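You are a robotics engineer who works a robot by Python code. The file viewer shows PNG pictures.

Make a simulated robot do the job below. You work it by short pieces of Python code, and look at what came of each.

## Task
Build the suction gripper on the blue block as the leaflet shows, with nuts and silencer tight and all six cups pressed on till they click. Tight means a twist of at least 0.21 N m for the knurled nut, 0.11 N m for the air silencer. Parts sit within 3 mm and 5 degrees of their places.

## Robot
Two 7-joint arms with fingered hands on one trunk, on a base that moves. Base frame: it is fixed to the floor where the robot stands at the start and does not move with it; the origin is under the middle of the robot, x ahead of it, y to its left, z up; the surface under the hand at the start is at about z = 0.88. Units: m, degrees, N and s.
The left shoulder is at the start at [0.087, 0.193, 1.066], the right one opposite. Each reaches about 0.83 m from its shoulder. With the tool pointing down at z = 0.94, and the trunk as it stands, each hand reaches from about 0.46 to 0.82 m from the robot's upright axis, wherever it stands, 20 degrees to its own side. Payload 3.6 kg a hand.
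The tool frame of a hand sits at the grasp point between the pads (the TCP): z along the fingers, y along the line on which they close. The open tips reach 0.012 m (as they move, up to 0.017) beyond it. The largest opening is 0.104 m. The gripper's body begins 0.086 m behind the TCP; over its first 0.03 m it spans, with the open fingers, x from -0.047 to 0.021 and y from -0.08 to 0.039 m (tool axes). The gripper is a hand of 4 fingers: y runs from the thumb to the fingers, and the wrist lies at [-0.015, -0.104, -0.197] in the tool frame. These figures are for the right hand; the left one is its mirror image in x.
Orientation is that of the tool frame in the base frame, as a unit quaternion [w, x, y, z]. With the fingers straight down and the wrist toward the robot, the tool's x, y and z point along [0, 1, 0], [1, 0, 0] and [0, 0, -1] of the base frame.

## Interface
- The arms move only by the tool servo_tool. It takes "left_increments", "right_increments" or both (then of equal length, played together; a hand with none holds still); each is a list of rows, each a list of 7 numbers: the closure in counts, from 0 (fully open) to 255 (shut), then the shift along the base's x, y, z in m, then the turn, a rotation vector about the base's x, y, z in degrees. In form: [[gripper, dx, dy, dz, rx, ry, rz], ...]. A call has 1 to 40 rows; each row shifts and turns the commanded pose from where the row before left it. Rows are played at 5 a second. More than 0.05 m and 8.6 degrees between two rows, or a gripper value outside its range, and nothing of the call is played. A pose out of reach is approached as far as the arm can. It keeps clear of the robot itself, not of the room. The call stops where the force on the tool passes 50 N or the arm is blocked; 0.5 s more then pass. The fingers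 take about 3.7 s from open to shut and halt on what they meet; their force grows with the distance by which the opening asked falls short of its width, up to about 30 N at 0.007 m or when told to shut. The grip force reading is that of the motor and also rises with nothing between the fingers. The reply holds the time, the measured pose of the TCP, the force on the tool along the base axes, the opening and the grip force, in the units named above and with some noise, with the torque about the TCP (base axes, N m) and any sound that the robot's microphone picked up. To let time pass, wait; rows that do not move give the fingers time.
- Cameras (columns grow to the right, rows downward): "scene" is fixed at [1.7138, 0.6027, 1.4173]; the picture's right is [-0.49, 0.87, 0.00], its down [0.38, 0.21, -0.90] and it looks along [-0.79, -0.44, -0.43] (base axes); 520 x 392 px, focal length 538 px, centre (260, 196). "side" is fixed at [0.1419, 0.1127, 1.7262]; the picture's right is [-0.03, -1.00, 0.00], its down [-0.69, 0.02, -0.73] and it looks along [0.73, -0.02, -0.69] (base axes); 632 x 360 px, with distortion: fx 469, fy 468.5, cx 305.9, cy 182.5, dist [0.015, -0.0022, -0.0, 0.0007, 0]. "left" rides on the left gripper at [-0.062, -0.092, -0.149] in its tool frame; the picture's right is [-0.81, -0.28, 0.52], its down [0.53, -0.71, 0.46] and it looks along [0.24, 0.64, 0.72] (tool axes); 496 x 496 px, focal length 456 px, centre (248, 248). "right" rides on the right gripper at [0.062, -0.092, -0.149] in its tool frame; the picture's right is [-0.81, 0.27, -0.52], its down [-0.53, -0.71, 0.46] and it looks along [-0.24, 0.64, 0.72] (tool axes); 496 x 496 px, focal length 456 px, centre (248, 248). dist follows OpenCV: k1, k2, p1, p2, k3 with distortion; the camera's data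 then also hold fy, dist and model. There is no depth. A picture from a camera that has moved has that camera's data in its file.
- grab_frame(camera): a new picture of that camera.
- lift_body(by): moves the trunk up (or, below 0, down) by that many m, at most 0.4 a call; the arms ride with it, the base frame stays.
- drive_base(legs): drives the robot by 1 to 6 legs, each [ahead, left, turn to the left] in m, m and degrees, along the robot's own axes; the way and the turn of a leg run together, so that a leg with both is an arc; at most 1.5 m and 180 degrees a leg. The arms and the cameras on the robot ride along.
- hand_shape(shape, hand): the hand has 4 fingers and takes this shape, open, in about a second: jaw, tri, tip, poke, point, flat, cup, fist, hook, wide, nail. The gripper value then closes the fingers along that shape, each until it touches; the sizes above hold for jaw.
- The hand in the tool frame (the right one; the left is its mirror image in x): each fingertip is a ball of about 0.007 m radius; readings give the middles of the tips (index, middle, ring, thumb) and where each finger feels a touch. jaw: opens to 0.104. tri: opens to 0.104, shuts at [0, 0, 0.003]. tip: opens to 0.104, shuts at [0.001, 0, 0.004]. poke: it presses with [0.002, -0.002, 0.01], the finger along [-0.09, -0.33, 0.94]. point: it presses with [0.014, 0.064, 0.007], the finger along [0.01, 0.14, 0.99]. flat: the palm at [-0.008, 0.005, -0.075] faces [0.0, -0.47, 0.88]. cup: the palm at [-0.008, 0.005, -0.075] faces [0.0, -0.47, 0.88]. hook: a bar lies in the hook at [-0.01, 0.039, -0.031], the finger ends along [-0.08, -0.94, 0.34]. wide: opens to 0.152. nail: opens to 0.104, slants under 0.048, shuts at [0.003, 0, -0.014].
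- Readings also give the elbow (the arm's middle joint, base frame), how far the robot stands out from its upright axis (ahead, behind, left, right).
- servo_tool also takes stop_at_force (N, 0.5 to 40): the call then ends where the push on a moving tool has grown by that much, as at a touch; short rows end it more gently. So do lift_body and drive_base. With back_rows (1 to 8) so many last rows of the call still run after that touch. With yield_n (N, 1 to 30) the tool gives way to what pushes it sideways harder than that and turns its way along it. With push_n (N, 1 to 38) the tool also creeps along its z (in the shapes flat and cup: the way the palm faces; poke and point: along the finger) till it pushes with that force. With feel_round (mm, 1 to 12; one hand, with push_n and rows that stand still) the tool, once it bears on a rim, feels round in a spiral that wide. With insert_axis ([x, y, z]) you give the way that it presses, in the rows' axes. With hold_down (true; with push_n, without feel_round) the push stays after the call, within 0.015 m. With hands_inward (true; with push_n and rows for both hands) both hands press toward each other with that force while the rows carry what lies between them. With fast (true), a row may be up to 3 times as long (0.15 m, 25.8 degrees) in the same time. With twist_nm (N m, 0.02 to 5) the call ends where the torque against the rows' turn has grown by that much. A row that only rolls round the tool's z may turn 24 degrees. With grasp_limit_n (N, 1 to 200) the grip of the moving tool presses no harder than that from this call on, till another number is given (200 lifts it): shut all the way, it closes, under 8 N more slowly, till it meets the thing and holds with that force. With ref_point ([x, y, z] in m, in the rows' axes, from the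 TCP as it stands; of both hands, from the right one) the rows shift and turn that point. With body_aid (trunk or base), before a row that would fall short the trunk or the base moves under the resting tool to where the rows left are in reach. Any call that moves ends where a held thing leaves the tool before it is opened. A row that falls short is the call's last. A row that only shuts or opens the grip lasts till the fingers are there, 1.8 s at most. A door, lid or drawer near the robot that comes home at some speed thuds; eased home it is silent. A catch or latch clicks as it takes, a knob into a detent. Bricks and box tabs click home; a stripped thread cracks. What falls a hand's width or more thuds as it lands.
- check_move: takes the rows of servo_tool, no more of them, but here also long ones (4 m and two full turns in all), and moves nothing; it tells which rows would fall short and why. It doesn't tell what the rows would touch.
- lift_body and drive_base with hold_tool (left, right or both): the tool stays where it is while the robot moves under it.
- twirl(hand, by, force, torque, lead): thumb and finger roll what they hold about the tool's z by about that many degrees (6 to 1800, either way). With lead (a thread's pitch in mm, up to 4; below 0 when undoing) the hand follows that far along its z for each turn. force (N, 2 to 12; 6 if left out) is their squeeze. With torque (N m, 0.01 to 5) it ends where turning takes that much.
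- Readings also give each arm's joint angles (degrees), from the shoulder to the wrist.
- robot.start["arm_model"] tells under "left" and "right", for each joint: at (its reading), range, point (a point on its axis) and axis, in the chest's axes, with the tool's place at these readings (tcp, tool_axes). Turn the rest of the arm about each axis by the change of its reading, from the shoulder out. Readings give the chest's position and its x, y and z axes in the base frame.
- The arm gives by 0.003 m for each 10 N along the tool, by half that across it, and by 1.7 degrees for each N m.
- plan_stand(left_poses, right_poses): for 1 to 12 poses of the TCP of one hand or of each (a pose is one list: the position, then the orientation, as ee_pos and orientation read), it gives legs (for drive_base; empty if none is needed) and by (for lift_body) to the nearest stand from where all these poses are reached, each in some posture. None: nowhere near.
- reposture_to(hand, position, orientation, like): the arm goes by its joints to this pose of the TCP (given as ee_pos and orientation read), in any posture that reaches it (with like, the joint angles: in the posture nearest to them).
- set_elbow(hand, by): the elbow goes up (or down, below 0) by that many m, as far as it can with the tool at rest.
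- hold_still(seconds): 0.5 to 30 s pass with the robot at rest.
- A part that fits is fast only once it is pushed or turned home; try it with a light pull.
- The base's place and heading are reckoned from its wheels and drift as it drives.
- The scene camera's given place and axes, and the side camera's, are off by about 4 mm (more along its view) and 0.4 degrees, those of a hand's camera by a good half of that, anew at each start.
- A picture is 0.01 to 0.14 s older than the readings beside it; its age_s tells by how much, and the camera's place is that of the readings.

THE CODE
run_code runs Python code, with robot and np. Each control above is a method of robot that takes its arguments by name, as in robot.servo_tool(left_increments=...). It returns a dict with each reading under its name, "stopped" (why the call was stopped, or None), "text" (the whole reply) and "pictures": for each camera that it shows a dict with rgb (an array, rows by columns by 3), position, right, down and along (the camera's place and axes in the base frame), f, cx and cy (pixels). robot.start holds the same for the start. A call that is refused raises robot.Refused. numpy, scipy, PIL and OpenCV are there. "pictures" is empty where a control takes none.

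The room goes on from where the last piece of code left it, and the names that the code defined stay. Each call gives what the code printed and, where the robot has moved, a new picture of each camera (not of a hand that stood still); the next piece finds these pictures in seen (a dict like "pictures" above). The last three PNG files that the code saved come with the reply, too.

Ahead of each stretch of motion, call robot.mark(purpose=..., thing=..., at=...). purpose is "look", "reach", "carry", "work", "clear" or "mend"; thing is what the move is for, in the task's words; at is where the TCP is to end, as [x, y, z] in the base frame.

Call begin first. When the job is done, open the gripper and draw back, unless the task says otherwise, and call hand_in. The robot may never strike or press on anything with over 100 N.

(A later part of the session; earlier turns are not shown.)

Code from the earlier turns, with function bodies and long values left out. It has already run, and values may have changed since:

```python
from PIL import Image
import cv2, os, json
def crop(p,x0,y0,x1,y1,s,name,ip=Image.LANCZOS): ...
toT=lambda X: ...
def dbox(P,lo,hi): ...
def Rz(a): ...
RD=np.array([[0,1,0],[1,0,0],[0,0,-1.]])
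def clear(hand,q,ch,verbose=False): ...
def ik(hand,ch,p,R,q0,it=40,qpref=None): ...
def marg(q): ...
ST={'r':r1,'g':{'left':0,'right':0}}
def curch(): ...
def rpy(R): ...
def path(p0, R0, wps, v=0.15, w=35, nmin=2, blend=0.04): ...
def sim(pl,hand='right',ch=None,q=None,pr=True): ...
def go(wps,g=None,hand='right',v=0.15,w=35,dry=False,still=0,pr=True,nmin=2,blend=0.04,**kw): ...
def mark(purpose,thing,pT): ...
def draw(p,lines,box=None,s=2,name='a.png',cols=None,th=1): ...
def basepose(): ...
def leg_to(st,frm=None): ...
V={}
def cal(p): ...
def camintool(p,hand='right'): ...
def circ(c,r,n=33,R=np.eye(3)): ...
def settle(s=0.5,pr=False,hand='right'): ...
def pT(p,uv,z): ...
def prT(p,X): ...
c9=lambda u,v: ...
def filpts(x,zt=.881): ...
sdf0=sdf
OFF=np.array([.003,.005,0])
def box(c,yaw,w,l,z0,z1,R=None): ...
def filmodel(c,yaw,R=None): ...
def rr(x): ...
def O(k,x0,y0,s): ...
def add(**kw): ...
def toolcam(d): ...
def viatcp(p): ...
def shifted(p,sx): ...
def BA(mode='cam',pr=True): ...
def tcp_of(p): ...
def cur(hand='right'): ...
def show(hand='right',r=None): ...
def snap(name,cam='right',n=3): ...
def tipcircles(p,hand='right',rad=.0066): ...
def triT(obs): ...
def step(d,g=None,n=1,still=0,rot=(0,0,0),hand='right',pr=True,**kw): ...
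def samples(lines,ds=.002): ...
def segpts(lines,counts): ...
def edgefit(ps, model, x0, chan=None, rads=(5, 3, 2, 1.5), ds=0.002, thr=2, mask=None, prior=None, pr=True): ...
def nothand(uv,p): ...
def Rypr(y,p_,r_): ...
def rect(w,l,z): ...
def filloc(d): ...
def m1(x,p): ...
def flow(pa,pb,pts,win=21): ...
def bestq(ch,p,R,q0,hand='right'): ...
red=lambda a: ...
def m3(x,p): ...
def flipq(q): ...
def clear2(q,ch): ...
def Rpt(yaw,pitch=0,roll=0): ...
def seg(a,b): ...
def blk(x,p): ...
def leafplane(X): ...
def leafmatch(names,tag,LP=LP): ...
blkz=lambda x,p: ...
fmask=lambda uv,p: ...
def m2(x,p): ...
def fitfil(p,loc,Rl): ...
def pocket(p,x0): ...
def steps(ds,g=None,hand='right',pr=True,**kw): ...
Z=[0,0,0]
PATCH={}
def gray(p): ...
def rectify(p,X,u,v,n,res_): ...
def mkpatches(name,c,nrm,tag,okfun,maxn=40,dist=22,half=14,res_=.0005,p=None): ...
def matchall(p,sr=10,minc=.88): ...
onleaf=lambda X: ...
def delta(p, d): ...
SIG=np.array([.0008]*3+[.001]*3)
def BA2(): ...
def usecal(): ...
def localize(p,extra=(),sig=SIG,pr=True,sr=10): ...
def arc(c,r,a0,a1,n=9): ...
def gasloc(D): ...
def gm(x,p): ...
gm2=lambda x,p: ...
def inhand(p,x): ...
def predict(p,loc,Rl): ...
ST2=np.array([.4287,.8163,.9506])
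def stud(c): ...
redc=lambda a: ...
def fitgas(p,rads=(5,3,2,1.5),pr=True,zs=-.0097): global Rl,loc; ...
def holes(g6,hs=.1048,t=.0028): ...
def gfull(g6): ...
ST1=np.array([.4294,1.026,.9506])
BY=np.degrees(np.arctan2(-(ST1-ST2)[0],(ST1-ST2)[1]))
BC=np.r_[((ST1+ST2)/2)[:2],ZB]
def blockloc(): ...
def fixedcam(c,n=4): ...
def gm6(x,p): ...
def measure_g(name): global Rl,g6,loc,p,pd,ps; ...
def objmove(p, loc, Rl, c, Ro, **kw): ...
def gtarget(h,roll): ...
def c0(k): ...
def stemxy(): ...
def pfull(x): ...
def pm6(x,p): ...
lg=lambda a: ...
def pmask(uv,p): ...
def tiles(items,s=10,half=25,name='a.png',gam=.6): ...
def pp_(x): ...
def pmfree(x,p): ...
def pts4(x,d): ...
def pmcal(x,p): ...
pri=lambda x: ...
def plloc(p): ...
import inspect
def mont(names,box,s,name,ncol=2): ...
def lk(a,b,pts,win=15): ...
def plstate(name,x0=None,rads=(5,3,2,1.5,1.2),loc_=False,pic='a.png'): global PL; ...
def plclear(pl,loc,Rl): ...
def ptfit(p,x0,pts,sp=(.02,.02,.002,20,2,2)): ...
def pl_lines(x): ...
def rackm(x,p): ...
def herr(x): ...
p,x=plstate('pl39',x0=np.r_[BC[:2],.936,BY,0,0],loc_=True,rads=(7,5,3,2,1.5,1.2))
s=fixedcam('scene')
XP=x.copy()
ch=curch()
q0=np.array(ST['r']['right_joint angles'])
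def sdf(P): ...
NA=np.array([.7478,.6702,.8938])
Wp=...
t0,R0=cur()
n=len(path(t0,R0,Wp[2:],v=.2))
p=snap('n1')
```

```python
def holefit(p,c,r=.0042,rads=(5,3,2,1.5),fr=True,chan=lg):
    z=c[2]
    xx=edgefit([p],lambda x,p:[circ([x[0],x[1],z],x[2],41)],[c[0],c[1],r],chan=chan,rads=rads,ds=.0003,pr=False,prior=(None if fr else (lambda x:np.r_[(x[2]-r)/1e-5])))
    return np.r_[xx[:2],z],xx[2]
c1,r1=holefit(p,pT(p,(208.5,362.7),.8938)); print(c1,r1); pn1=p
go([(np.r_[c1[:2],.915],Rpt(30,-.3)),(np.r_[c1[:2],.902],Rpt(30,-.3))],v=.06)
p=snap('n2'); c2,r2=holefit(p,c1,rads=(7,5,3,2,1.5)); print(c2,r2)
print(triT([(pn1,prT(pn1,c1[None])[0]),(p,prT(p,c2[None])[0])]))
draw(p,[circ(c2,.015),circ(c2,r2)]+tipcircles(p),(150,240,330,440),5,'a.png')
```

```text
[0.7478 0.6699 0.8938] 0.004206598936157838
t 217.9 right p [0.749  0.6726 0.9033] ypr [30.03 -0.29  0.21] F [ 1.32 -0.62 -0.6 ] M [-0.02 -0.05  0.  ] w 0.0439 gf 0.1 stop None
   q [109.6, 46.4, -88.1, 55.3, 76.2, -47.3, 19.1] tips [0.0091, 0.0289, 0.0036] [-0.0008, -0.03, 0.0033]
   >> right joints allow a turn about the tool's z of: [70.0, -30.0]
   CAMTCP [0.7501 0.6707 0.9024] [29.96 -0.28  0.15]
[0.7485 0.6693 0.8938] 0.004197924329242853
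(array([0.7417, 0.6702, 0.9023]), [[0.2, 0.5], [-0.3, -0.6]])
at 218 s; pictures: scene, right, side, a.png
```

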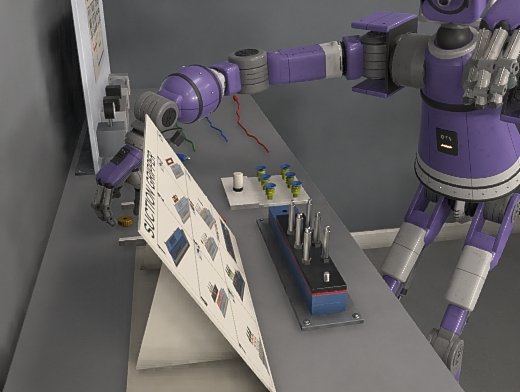

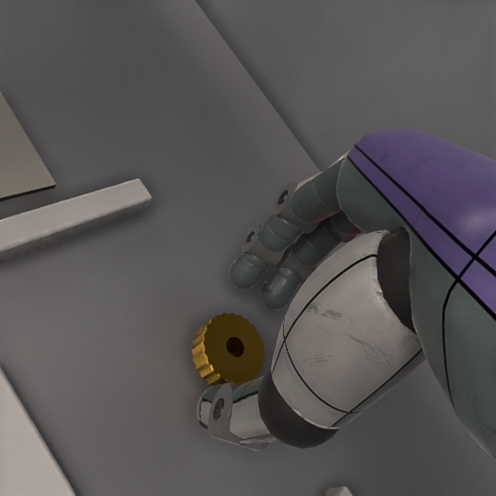

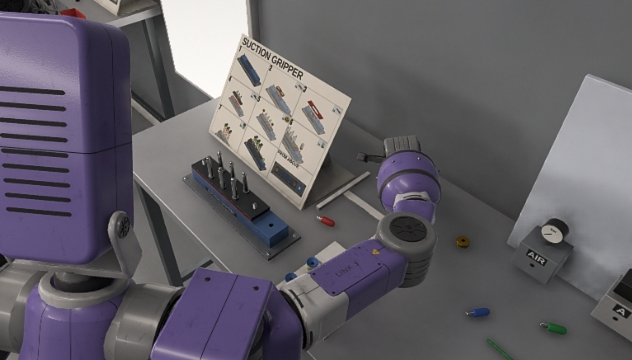

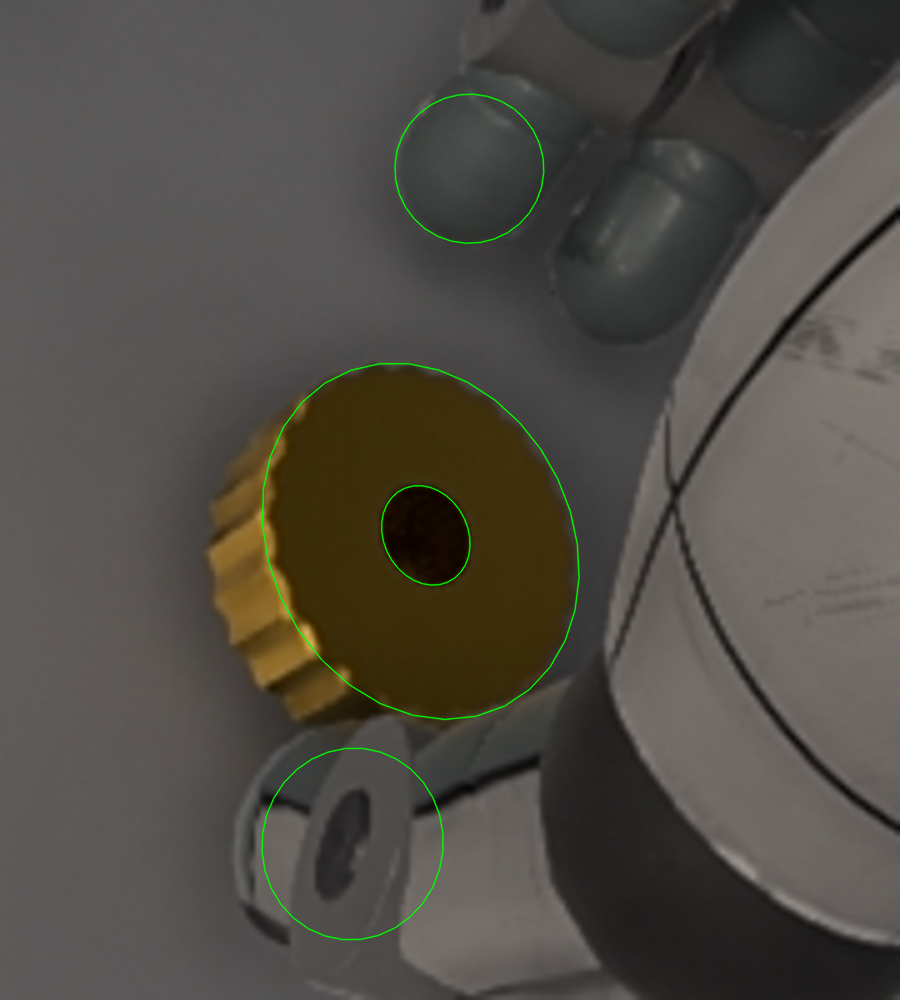

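```python
t,R=cur(); d=np.r_[c2[:2],.8928]-R@[0,.0004,0]-t; print(d)
steps([[d[0]*.6,d[1]*.6,d[2]*.35],[d[0]*.3,d[1]*.3,d[2]*.35],[0,0,d[2]*.2],[0,0,d[2]*.1],Z],g=[150,158,164,164,164],stop_at_force=4)
p=snap('n3'); c3,r3=holefit(p,c2); t,R=p['tcp']; print('inhand',R.T@(c3-t))
steps([Z]*5,g=255,grasp_limit_n=5); print(ST['r']['right_fingertips'])
p=snap('n4'); c4,r4=holefit(p,c3); t,R=p['tcp']; print('inhand',R.T@(c4-t),r4)
draw(p,[circ(c4,.015),circ(c4,r4)]+tipcircles(p),(150,240,330,440),5,'a.png')
```

```text
[-0.0019 -0.0016 -0.0096]
t 219.1 right p [0.7488 0.6689 0.8938] ypr [30.03 -0.39  0.15] F [ 0.29 -0.12 -0.5 ] M [0.01 0.02 0.01] w 0.0376 gf 0.1 stop None
   q [108.5, 46.7, -88.0, 55.7, 75.8, -46.2, 19.5] tips [0.0089, 0.0262, 0.0033] [0.0003, -0.0264, 0.0031]
   >> right joints allow a turn about the tool's z of: [70.0, -30.0]
   CAMTCP [0.7485 0.6678 0.8945] [30.03 -0.33  0.11]
inhand [0.0002 0.0013 0.0007]
t 221.3 right p [0.7487 0.669  0.8939] ypr [30.03 -0.39  0.15] F [-0.17  0.07 -0.08] M [-0.04 -0.    0.  ] w 0.0231 gf 5.4 stop None
   q [108.5, 46.7, -88.0, 55.7, 75.8, -46.3, 19.5] tips [0.0082, 0.0197, 0.0042] [0.0015, -0.0196, 0.0032]
   >> right_touch: [[0.0064, 0.0145, 0.004], [-0.0071, 0.0132, 0.0047], -, [0.0017, -0.0144, 0.0037]]
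   >> right joints allow a turn about the tool's z of: [70.0, -30.0]
   CAMTCP [0.7483 0.668  0.8946] [30.03 -0.3   0.1 ]
[[0.0082, 0.0197, 0.0042], [-0.0092, 0.0178, 0.0037], [-0.0256, -0.0052, -0.064], [0.0015, -0.0196, 0.0032]]
inhand [0.0002 0.0018 0.0008] 0.00423563392437845
at 221 s; pictures: scene, right, side, a.png
```

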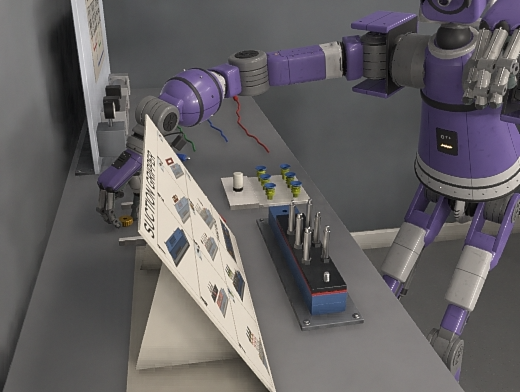

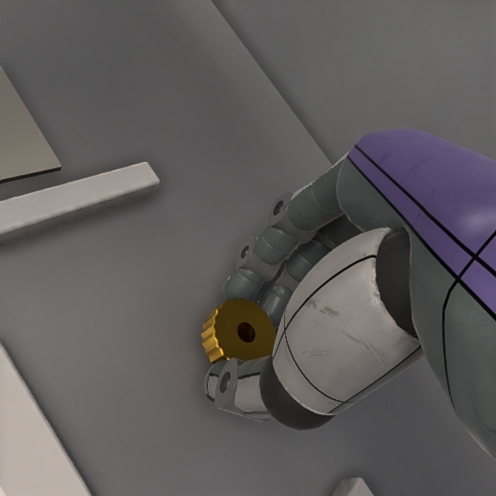

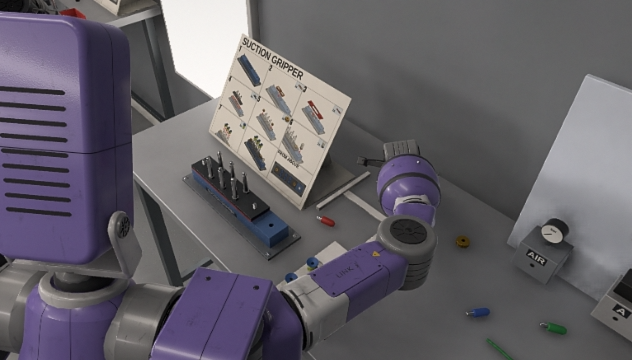

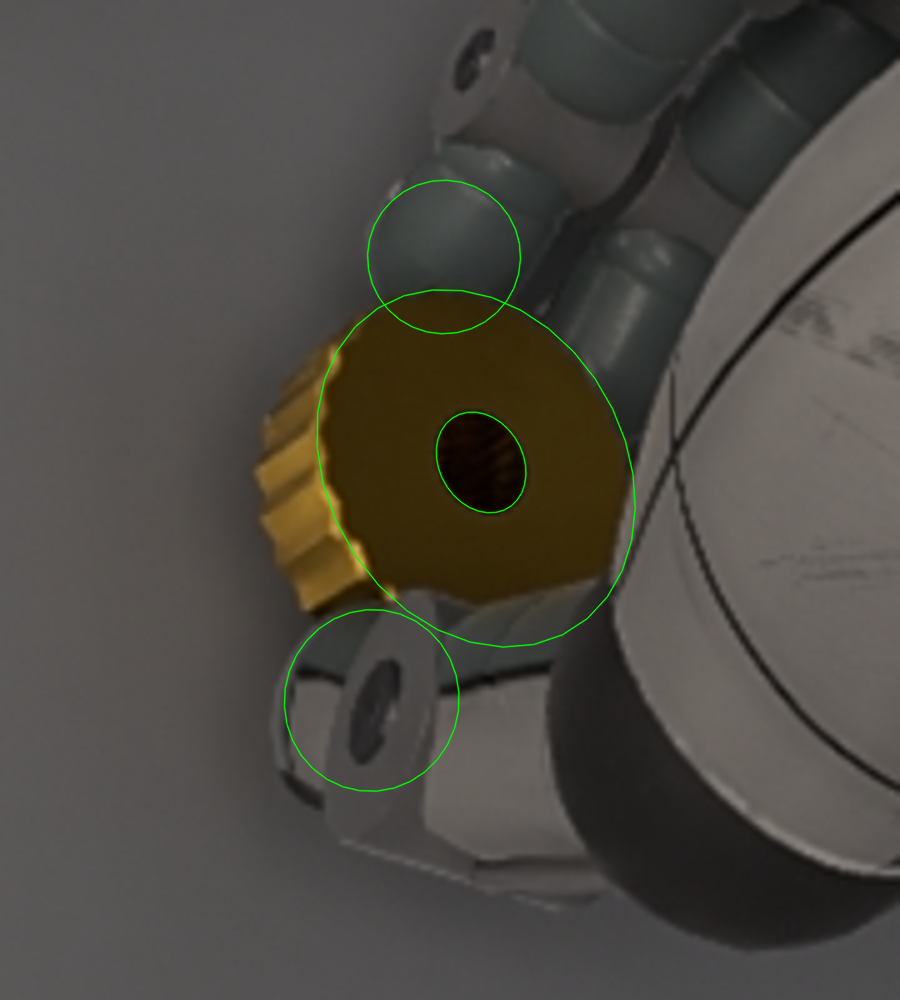

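```python
uv0=prT(p,c4[None])[0]
mark('carry','knurled nut',np.r_[ST1[:2],.963])
t0,R0=cur()
Wa=[(t0+[0,0,.02],Rpt(30)),([.66,.668,.93],Rpt(30)),([.56,.68,.96],Rpt(30))]
Wb=[([.475,.76,1.03],Rpt(30)),([.432,.88,1.04],Rpt(30)),(np.r_[ST1[:2]+[0,.002],1.04],Rpt(30)),(np.r_[ST1[:2],.985],Rpt(30))]
go(Wa+Wb,v=.2,dry=True)
go(Wa,v=.18)
def nutuv(p,uv):
    t,R=p['tcp']; c,r=holefit(p,pT(p,uv,t[2]),rads=(6,4,3,2,1.5)); return prT(p,c[None])[0],r
p=snap('n5'); uv1,r_=nutuv(p,uv0); print(uv0,uv1,r_)
t,R=p['tcp']; print('px per mm z',prT(p,(t+R@[0,0,.001])[None])[0]-prT(p,t[None])[0])
crop(p,150,240,330,440,5,'a.png')
```

```text
sim rows 20 worst (0.036, 'stems', 'palm', 19) err 0.0001 marg 21 q [120.  -2. -91.  62.  57. -78.  73.]
every row is in reach
t 223.3 right p [0.5609 0.6791 0.959 ] ypr [29.94 -0.12 -0.23] F [-0.77 -0.12 -0.8 ] M [ 0.02 -0.01 -0.04] w 0.024 gf 5.1 stop None
   q [115.2, 64.7, -89.0, 113.2, 56.6, -68.4, 60.0] tips [0.0072, 0.0191, 0.0039] [0.0002, -0.0204, 0.0023]
   >> right_touch: [[0.0065, 0.0139, 0.0044], [-0.0071, 0.0122, 0.0044], -, [-0.0001, -0.0142, 0.0023]]
   >> right joints allow a turn about the tool's z of: [140.0, -190.0]
   CAMTCP [0.5602 0.6776 0.9586] [29.9  -0.   -0.29]
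[246.3163 332.3881] [247.278  332.7571] 0.004277950799163034
px per mm z [-1.2743  0.7831]
at 223 s; pictures: scene, right, side, a.png
```

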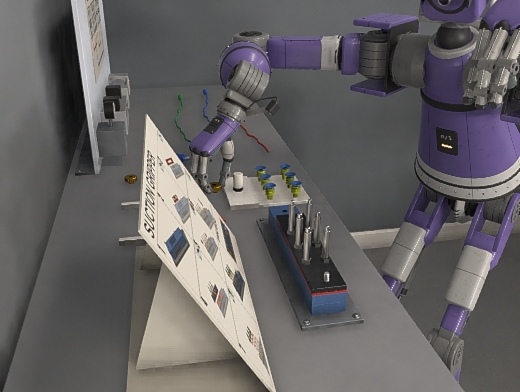

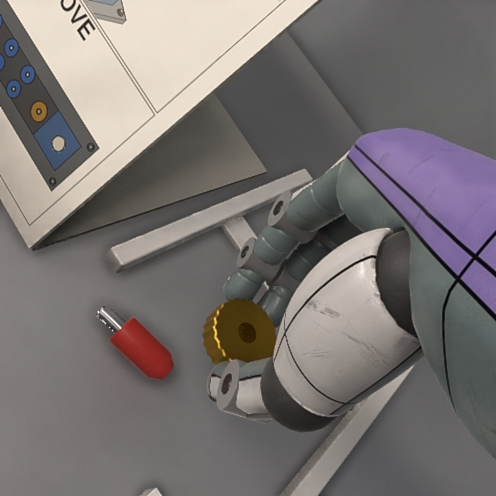

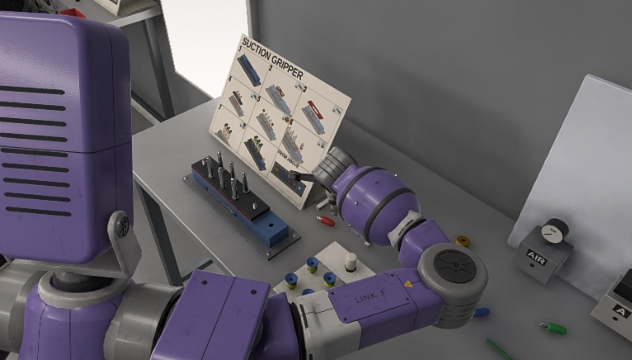

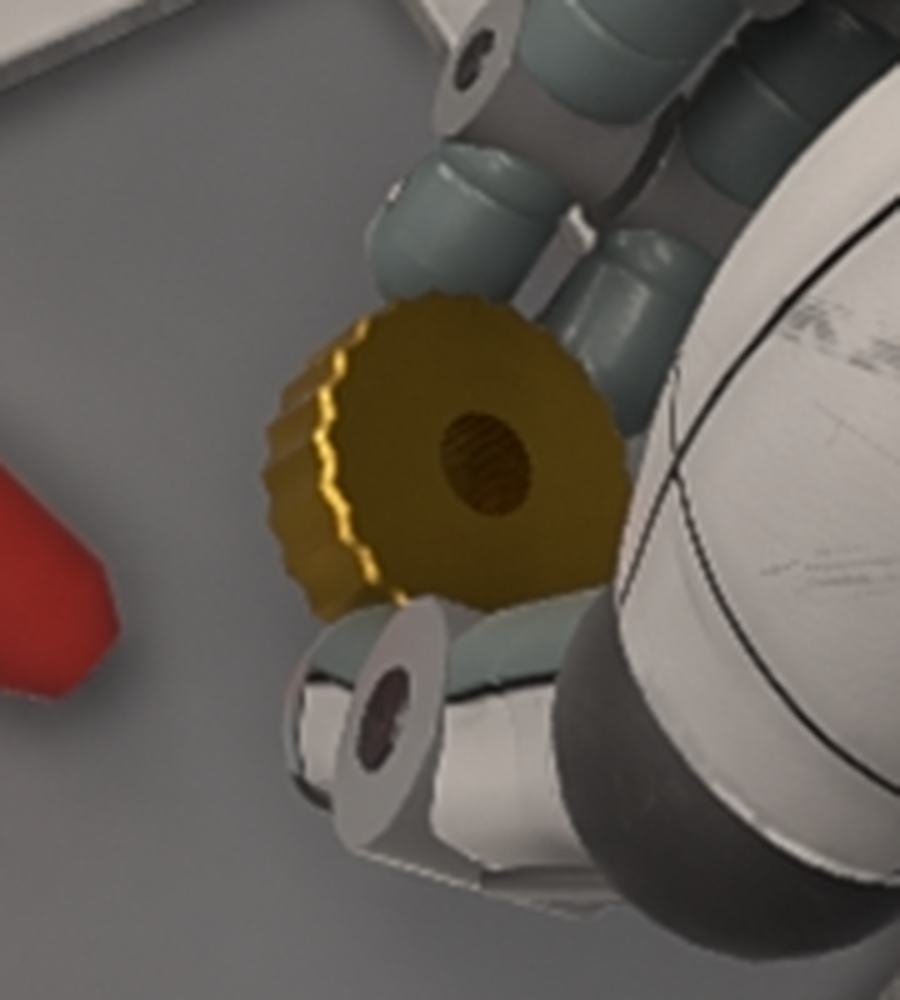

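```python
Wb=[([.475,.76,1.03],Rpt(30)),([.432,.88,1.04],Rpt(30)),(np.r_[ST1[:2]+[0,-.012],1.038],Rpt(30)),(np.r_[ST1[:2],1.008],Rpt(30))]
go(Wb,v=.18,still=1)
p=localize(snap('n6')); uv1,r_=nutuv(p,uv1); print(uv1,r_,p['tcp'][0])
draw(p,stud(ST1)+pl_lines(XP),None,2,'a.png'); draw(p,stud(ST1),(150,280,300,420),6,'b.png')
s=fixedcam('scene'); t,R=p['tcp']; cn=pT(p,uv1,t[2]+.0002); print(R.T@(cn-t))
draw(s,[circ(cn,.015),circ(cn-[0,0,.010],.015)]+stud(ST1),(290,200,370,300),10,'c.png')
```

```text
t 226.7 right p [0.4279 1.0308 1.01  ] ypr [29.94 -0.16  0.03] F [ 0.16 -0.27 -0.9 ] M [ 0.03  0.   -0.03] w 0.0222 gf 4.8 stop None
   q [121.3, -2.8, -87.9, 60.3, 57.1, -79.8, 70.5] tips [0.0089, 0.0194, 0.004] [0.0002, -0.0204, 0.0023]
   >> right_touch: [[0.0059, 0.0133, 0.0036], [-0.0072, 0.0131, 0.0042], -, [0.0007, -0.014, 0.0034]]
   >> right joints allow a turn about the tool's z of: [30.0, -80.0]
   CAMTCP [0.429  1.0278 1.0087] [30.03 -0.07 -0.08]
loc n 3 d [ 0.2  1.5 -0.3  0.4 -0.   0. ] rms 0.07 sd [0.48 0.31 0.5 ]
[245.9443 332.3807] 0.00428427151442272 [0.4293 1.0293 1.0084]
[ 0.0008  0.0011 -0.0002]
at 227 s; pictures: scene, right, side, a.png, b.png, c.png
```

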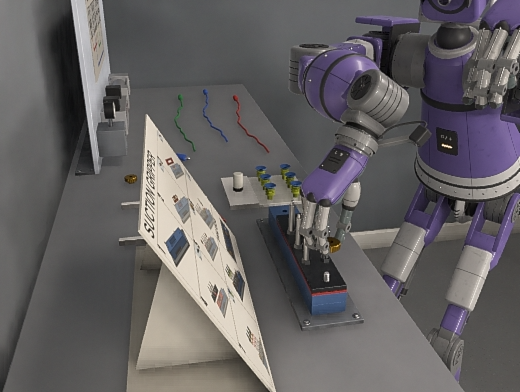

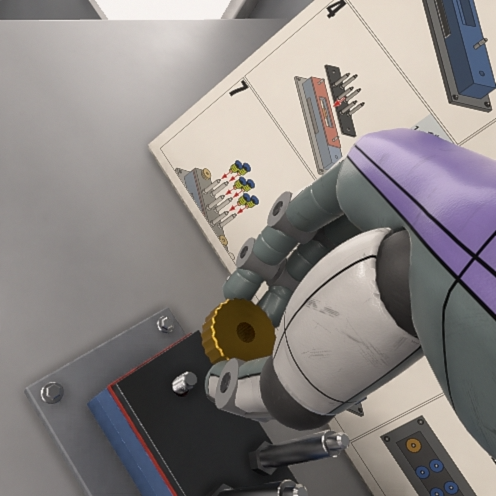

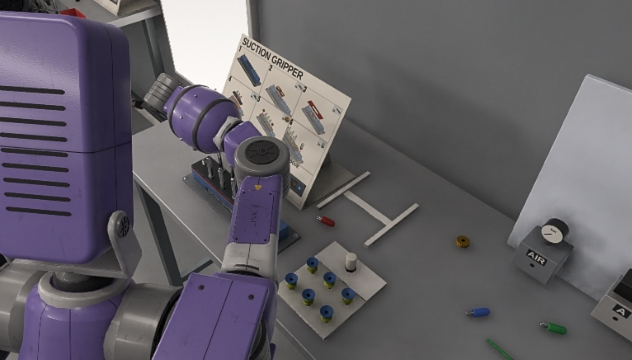

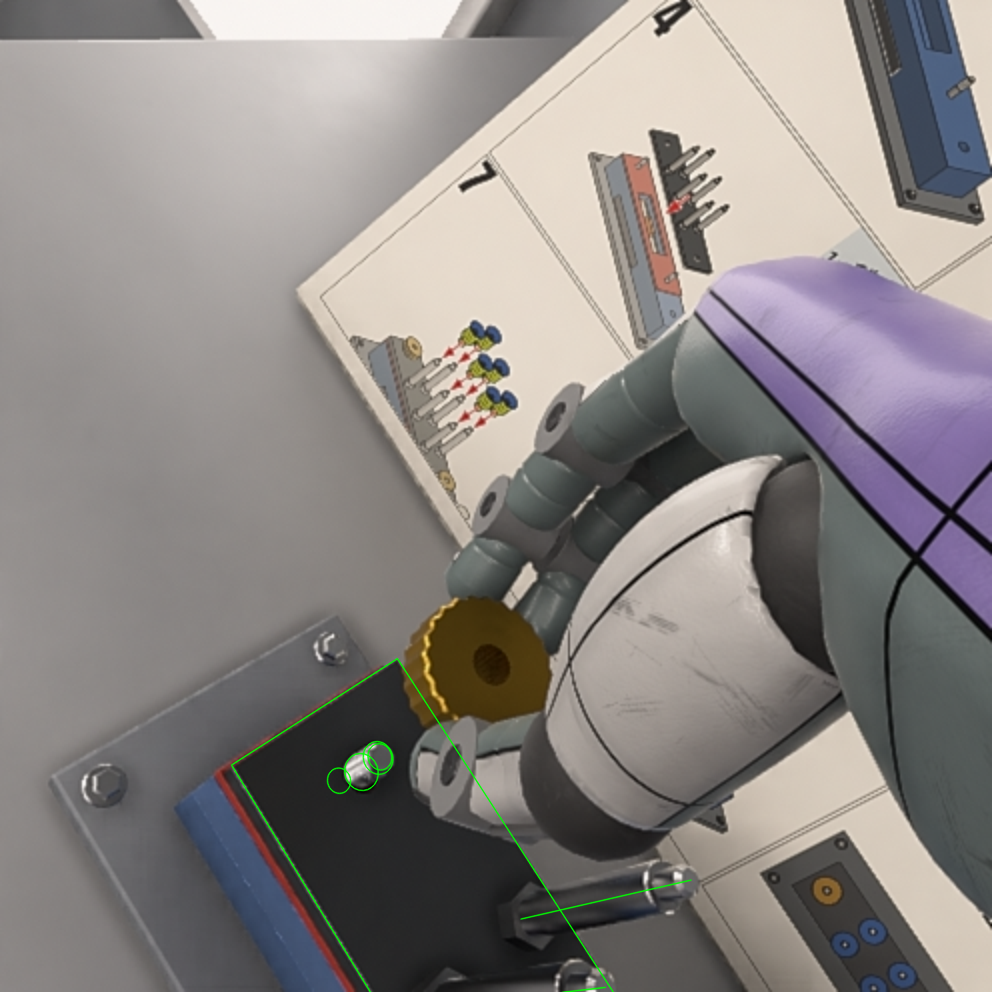

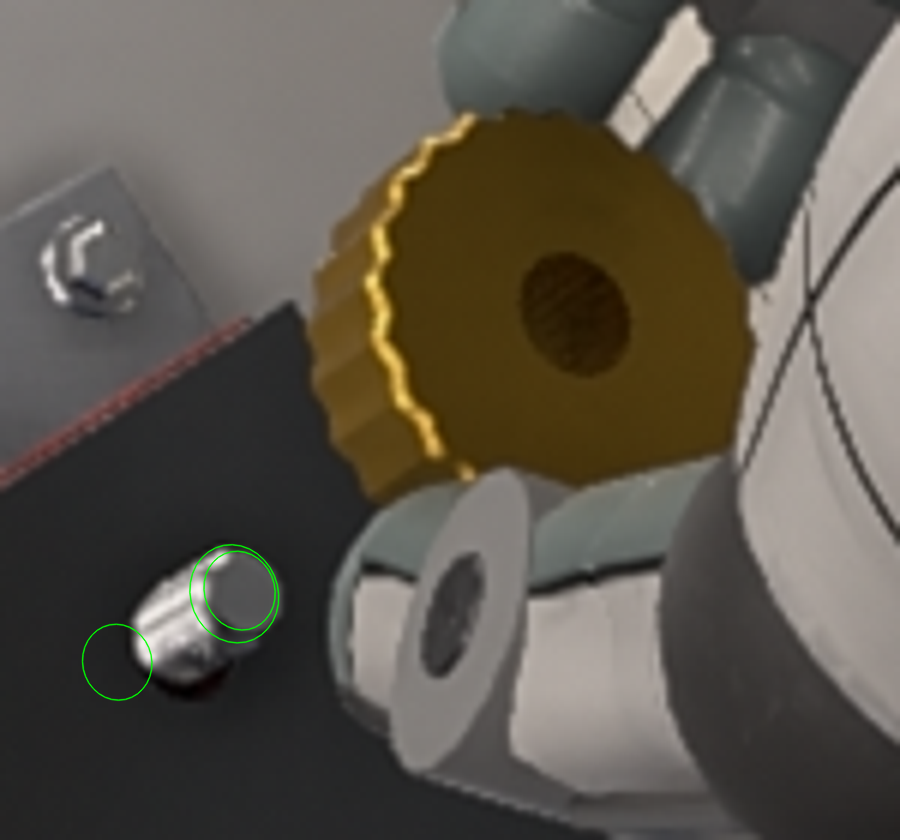

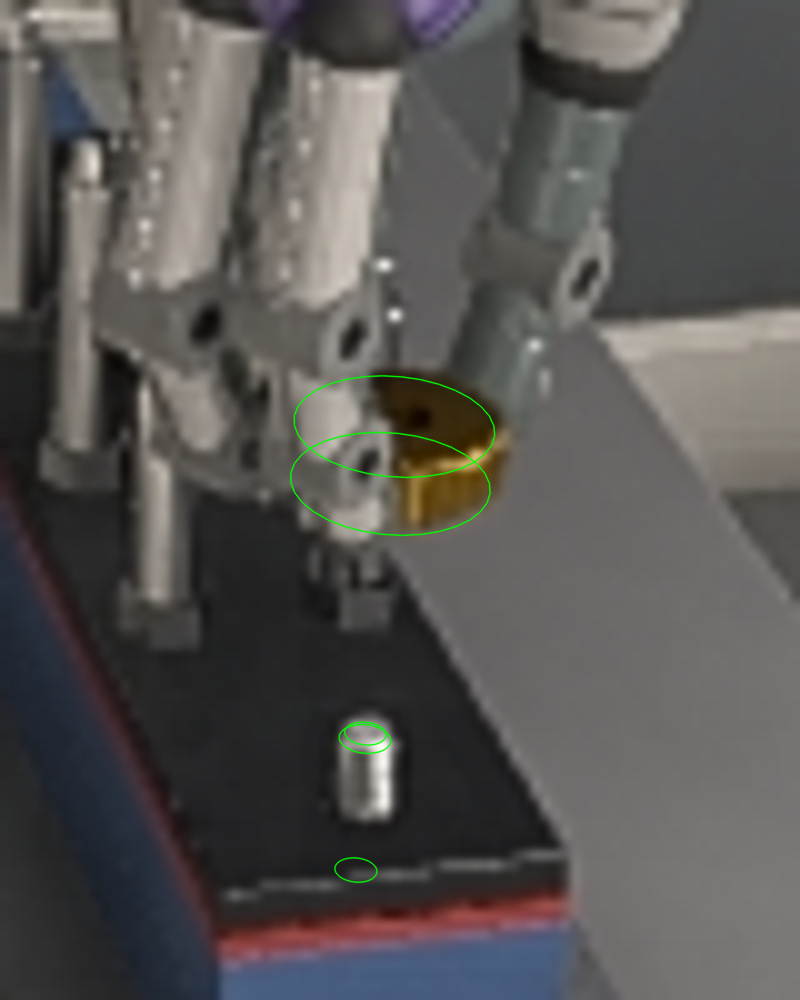

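```python
k=list(PATCH)[0]; print(len(PATCH),k,{a:(getattr(b,'shape',b) if not isinstance(b,dict) else 'dict') for a,b in PATCH[k].items()},SIG)
print(np.array([v['X'] for v in PATCH.values() if v.get('ok')]).round(3)[:,1].round(2))
yel=lambda im:(im[...,0]-im[...,2])/(im.sum(2)+30)*300
crop(np.repeat(yel(s['rgb'].astype(float))[...,None],3,2)*1.6,310,225,350,260,24,'a.png',Image.BICUBIC); crop(s,310,225,350,290,16,'b.png',Image.BICUBIC)
```

```text
43 Pa0 {'X': (3,), 'u': (3,), 'v': (3,), 'T': (29, 29), 'half': 14, 'res': 0.0005, 'ok': True} [0.0008 0.0008 0.0008 0.001  0.001  0.001 ]
[0.91 1.01 1.04 0.98 1.   0.95 0.91 0.93 1.02 0.9  0.98 0.88 0.99 0.94 0.95 0.89 0.91 0.91 0.95 0.98 0.84 0.88 0.85 0.81 0.88 0.9  0.82 0.97]
at 227 s; pictures: a.png, b.png
```

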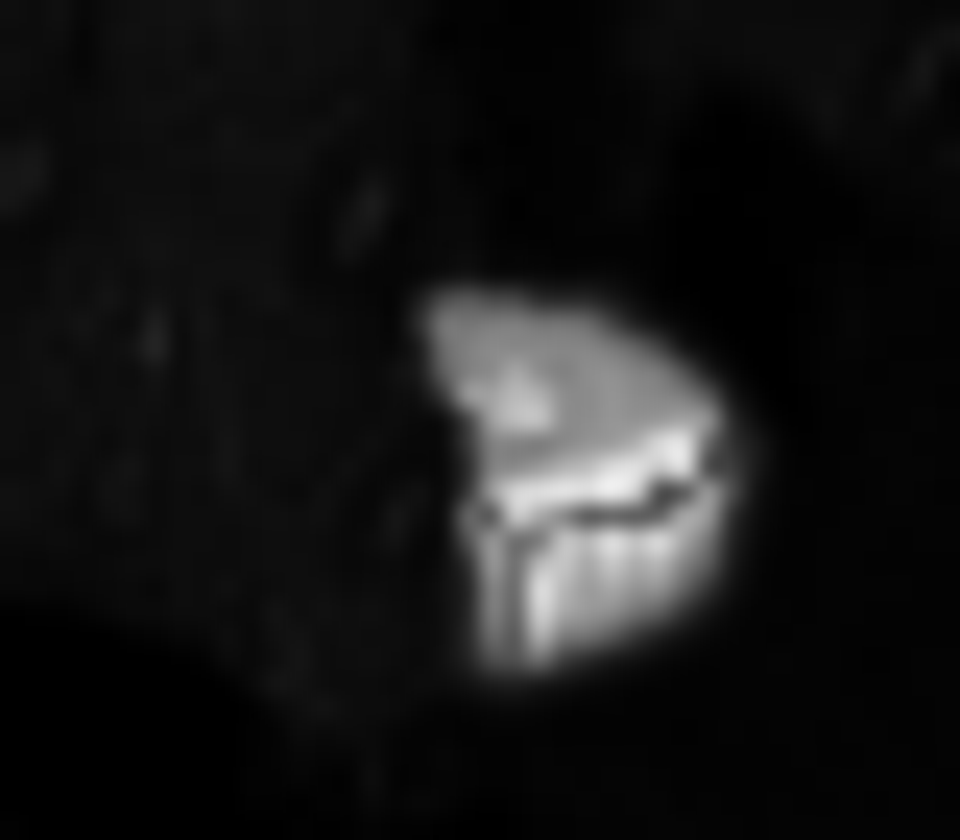

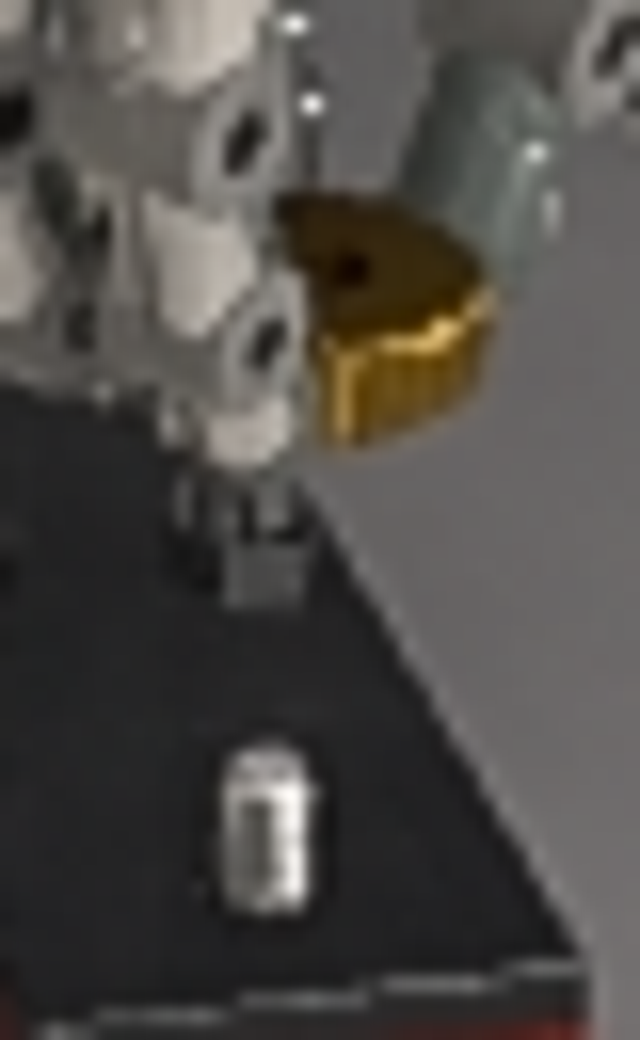

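```python
ND={'R':.0148,'T':.0095,'r':.0042}
def nutm(x,p,D=None):
    D=D or ND; R=Rypr(0,x[3],x[4]); c=x[:3]; v=toT(p['position'])-c; a=np.degrees(np.arctan2(v[1],v[0]))
    if p['cam']=='right': L=[circ([0,0,0],D['r'],41),arc([0,0,0],D['R'],a+125,a+270,41),arc([0,0,-D['T']],D['R'],a-85,a-5,25)]
    else: L=[arc([0,0,0],D['R'],a+100,a+185,25),arc([0,0,-D['T']],D['R'],a+5,a+85,25),seg(np.r_[D['R']*np.cos(np.radians(a+90)),D['R']*np.sin(np.radians(a+90)),-.002],np.r_[D['R']*np.cos(np.radians(a+90)),D['R']*np.sin(np.radians(a+90)),-D['T']])]
    return [c+np.asarray(l)@R.T for l in L]
blue=lambda im:np.log(im[...,2]+12.)*60
q=cal(V['n2']); xx=edgefit([q],lambda x,p:nutm(np.r_[x[:2],.8938,0,0],p,{'R':x[2],'T':x[3],'r':x[4]}),np.r_[c2[:2],.0148,.0095,.0042],chan=lg,ds=.0004,rads=(4,3,2,1.5)); print(xx*1000)
ND.update(R=xx[2],T=xx[3],r=xx[4])
# tie to stud
p0=cal(V['n6']); cs,rs=holefit(p,ST1,.0032,rads=(2,1.5),fr=False); print('stud',cs-ST1)
uvs=prT(p,cs[None])[0]; p=localize(p0,extra=[(ST1,uvs)]*2); t,R=p['tcp']; print(t)
x0=np.r_[pT(p,uv1,t[2]+.002),0,0]
xn=edgefit([p],nutm,x0,chan=lg,ds=.0004,rads=(4,3,2,1.5)); print('hand only',R.T@(xn[:3]-t))
xn=edgefit([p,s],nutm,x0,chan=lg,ds=.0004,rads=(3,2,1.5)); print('both',R.T@(xn[:3]-t))
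print(triT([(p,uv1),(s,(310+349/16,225+270/16))]), prT(s,np.array([ST1-[0,0,.007]])),310+267/16)
draw(p,nutm(xn,p),(190,280,300,390),8,'a.png'); draw(s,nutm(xn,s)+stud(ST1),(310,225,350,290),16,'b.png')
```

```text
fit [0.7485 0.6694 0.0146 0.0101 0.0042] n 157 med 0.25
[748.4811 669.3587  14.5895  10.073    4.2007]
stud [ 0.0004 -0.0004  0.    ]
loc n 5 d [-0.5  2.   0.4 -0.1 -0.4 -0.1] rms 0.07 sd [0.17 0.07 0.33]
[0.4285 1.0298 1.0091]
fit [0.428  1.031  1.0106 1.136  0.3423] n 160 med 0.34
hand only [ 0.0013  0.0002 -0.0015]
fit [0.4285 1.031  1.0099 0.7881 0.871 ] n 275 med 0.26
both [ 0.001   0.0006 -0.0008]
(array([0.4298, 1.0299, 1.0103]), [[5.8, -0.0], [1.2, 1.0]]) [[326.2718 277.1208]] 326.6875
at 227 s; pictures: a.png, b.png
```

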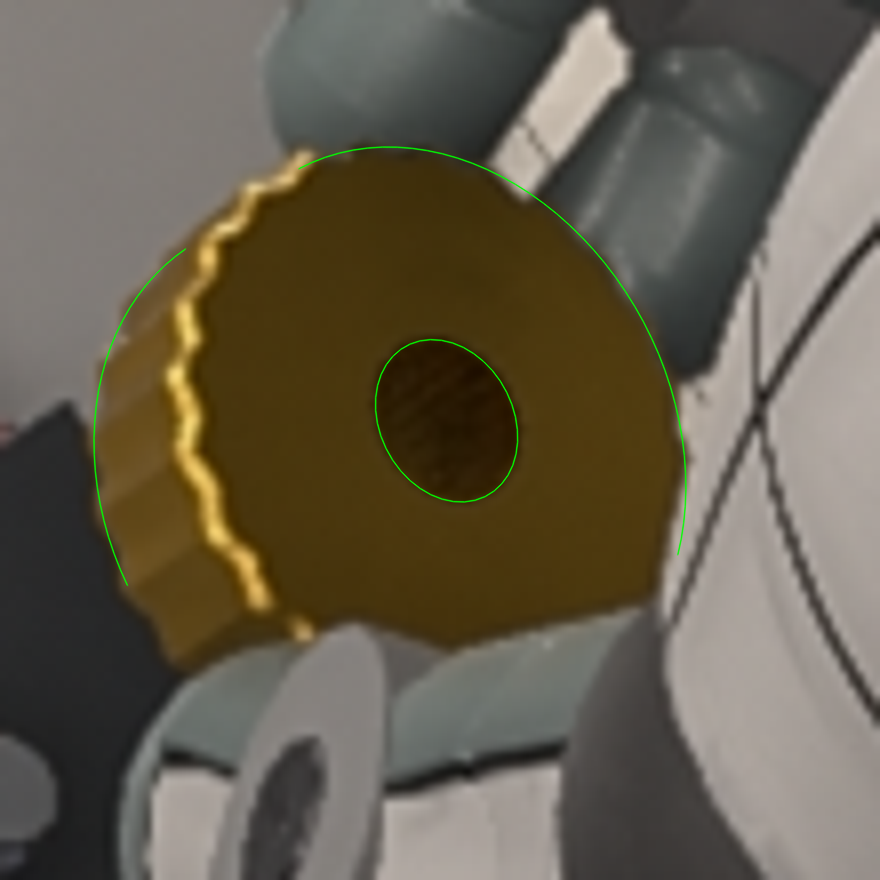

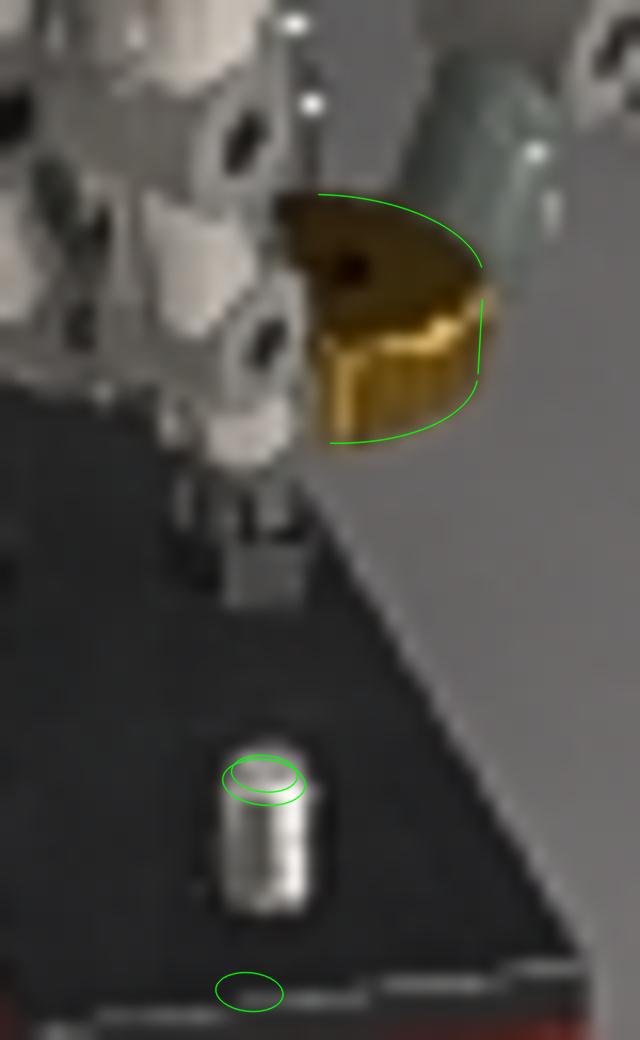

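```python
def addpatches(p,tag,poly,n=14,plane=None,half=14,res=.0005,mind=16):
    if plane is None:
        Xs=np.array([v['X'] for v in PATCH.values() if v.get('ok') and abs(v['v'][2])+abs(v['u'][2])>.1]); q0=[v for v in PATCH.values() if v.get('ok') and abs(v['v'][2])+abs(v['u'][2])>.1][0]
        c=Xs.mean(0); nn=np.linalg.svd(Xs-c)[2][2]; u,v=q0['u'],q0['v']; print('plane rms',np.std((Xs-c)@nn),nn,np.cross(u,v))
    else: c,u,v=plane; nn=np.cross(u,v)
    g=np.clip(p['rgb'].mean(2),0,255).astype(np.uint8); m=np.zeros_like(g); cv2.fillPoly(m,[np.int32(poly)],255)
    pts=cv2.goodFeaturesToTrack(g,n,.03,mind,mask=m,blockSize=7)[:,0]; o=toT(p['position'])
    for i,uv in enumerate(pts):
        d=pT(p,uv,0.)-o; X=o+d*((c-o)@nn)/(d@nn); T,_=rectify(p,X,u,v,half,res)
        PATCH[f'{tag}{i}']=dict(X=X,u=u,v=v,T=T,half=half,res=res,ok=True)
    return pts
pts=addpatches(p,'N',[(158,148),(322,15),(385,100),(335,135),(255,195),(215,245)]); print(len(pts))
NL=R.T@(xn[:3]-t); NL=np.array([.0011,.0005,-.001])
objmove(p,NL,RD.T@Rz(-30),np.r_[ST1[:2],.9506+.003+.0148],np.eye(3),v=.06,still=2)
p=localize(snap('n7')); s=fixedcam('scene'); t,R=p['tcp']
xn=edgefit([p,s],nutm,np.r_[t+R@NL,0,0],chan=lg,ds=.0004,rads=(3,2,1.5)); print('both',R.T@(xn[:3]-t),'err',(xn[:3]-ST1)*1000)
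draw(p,nutm(xn,p)+stud(ST1)+pl_lines(XP),None,2,'a.png'); draw(s,nutm(xn,s)+stud(ST1),(305,240,350,295),18,'b.png')
```

```text
plane rms 0.018918299757569795 [-0.6564  0.0592  0.7521] [ 0.8755 -0.03   -0.482 ]
14
move mm [  1.   -5.  -41.7] deg [ 0.03  0.13 -0.03]
t 228.4 right p [0.4292 1.0254 0.9668] ypr [30.2  -0.07  0.09] F [-0.31 -0.2  -0.92] M [ 0.   -0.03  0.01] w 0.0221 gf 4.8 stop None
   q [117.8, -1.4, -91.0, 62.6, 54.9, -76.7, 73.7] tips [0.0089, 0.0194, 0.004] [0.0013, -0.0201, 0.0027]
   >> right_touch: [[0.0067, 0.0141, 0.0045], [-0.0073, 0.0133, 0.0036], -, [0.0009, -0.0133, 0.0019]]
   >> right joints allow a turn about the tool's z of: [40.0, -80.0]
   CAMTCP [0.4304 1.0229 0.9666] [29.97 -0.04  0.03]
loc n 16 d [ 3.7  3.   6.9 -1.8 51.9 -0.2] rms 0.64 sd [0.3  0.19 0.47]
fit [0.4327 1.0273 0.9766 4.4883 0.7479] n 233 med 0.28
both [ 0.002  -0.0007 -0.003 ] err [ 3.2824  1.2767 26.0499]
at 228 s; pictures: scene, right, side, a.png, b.png
```

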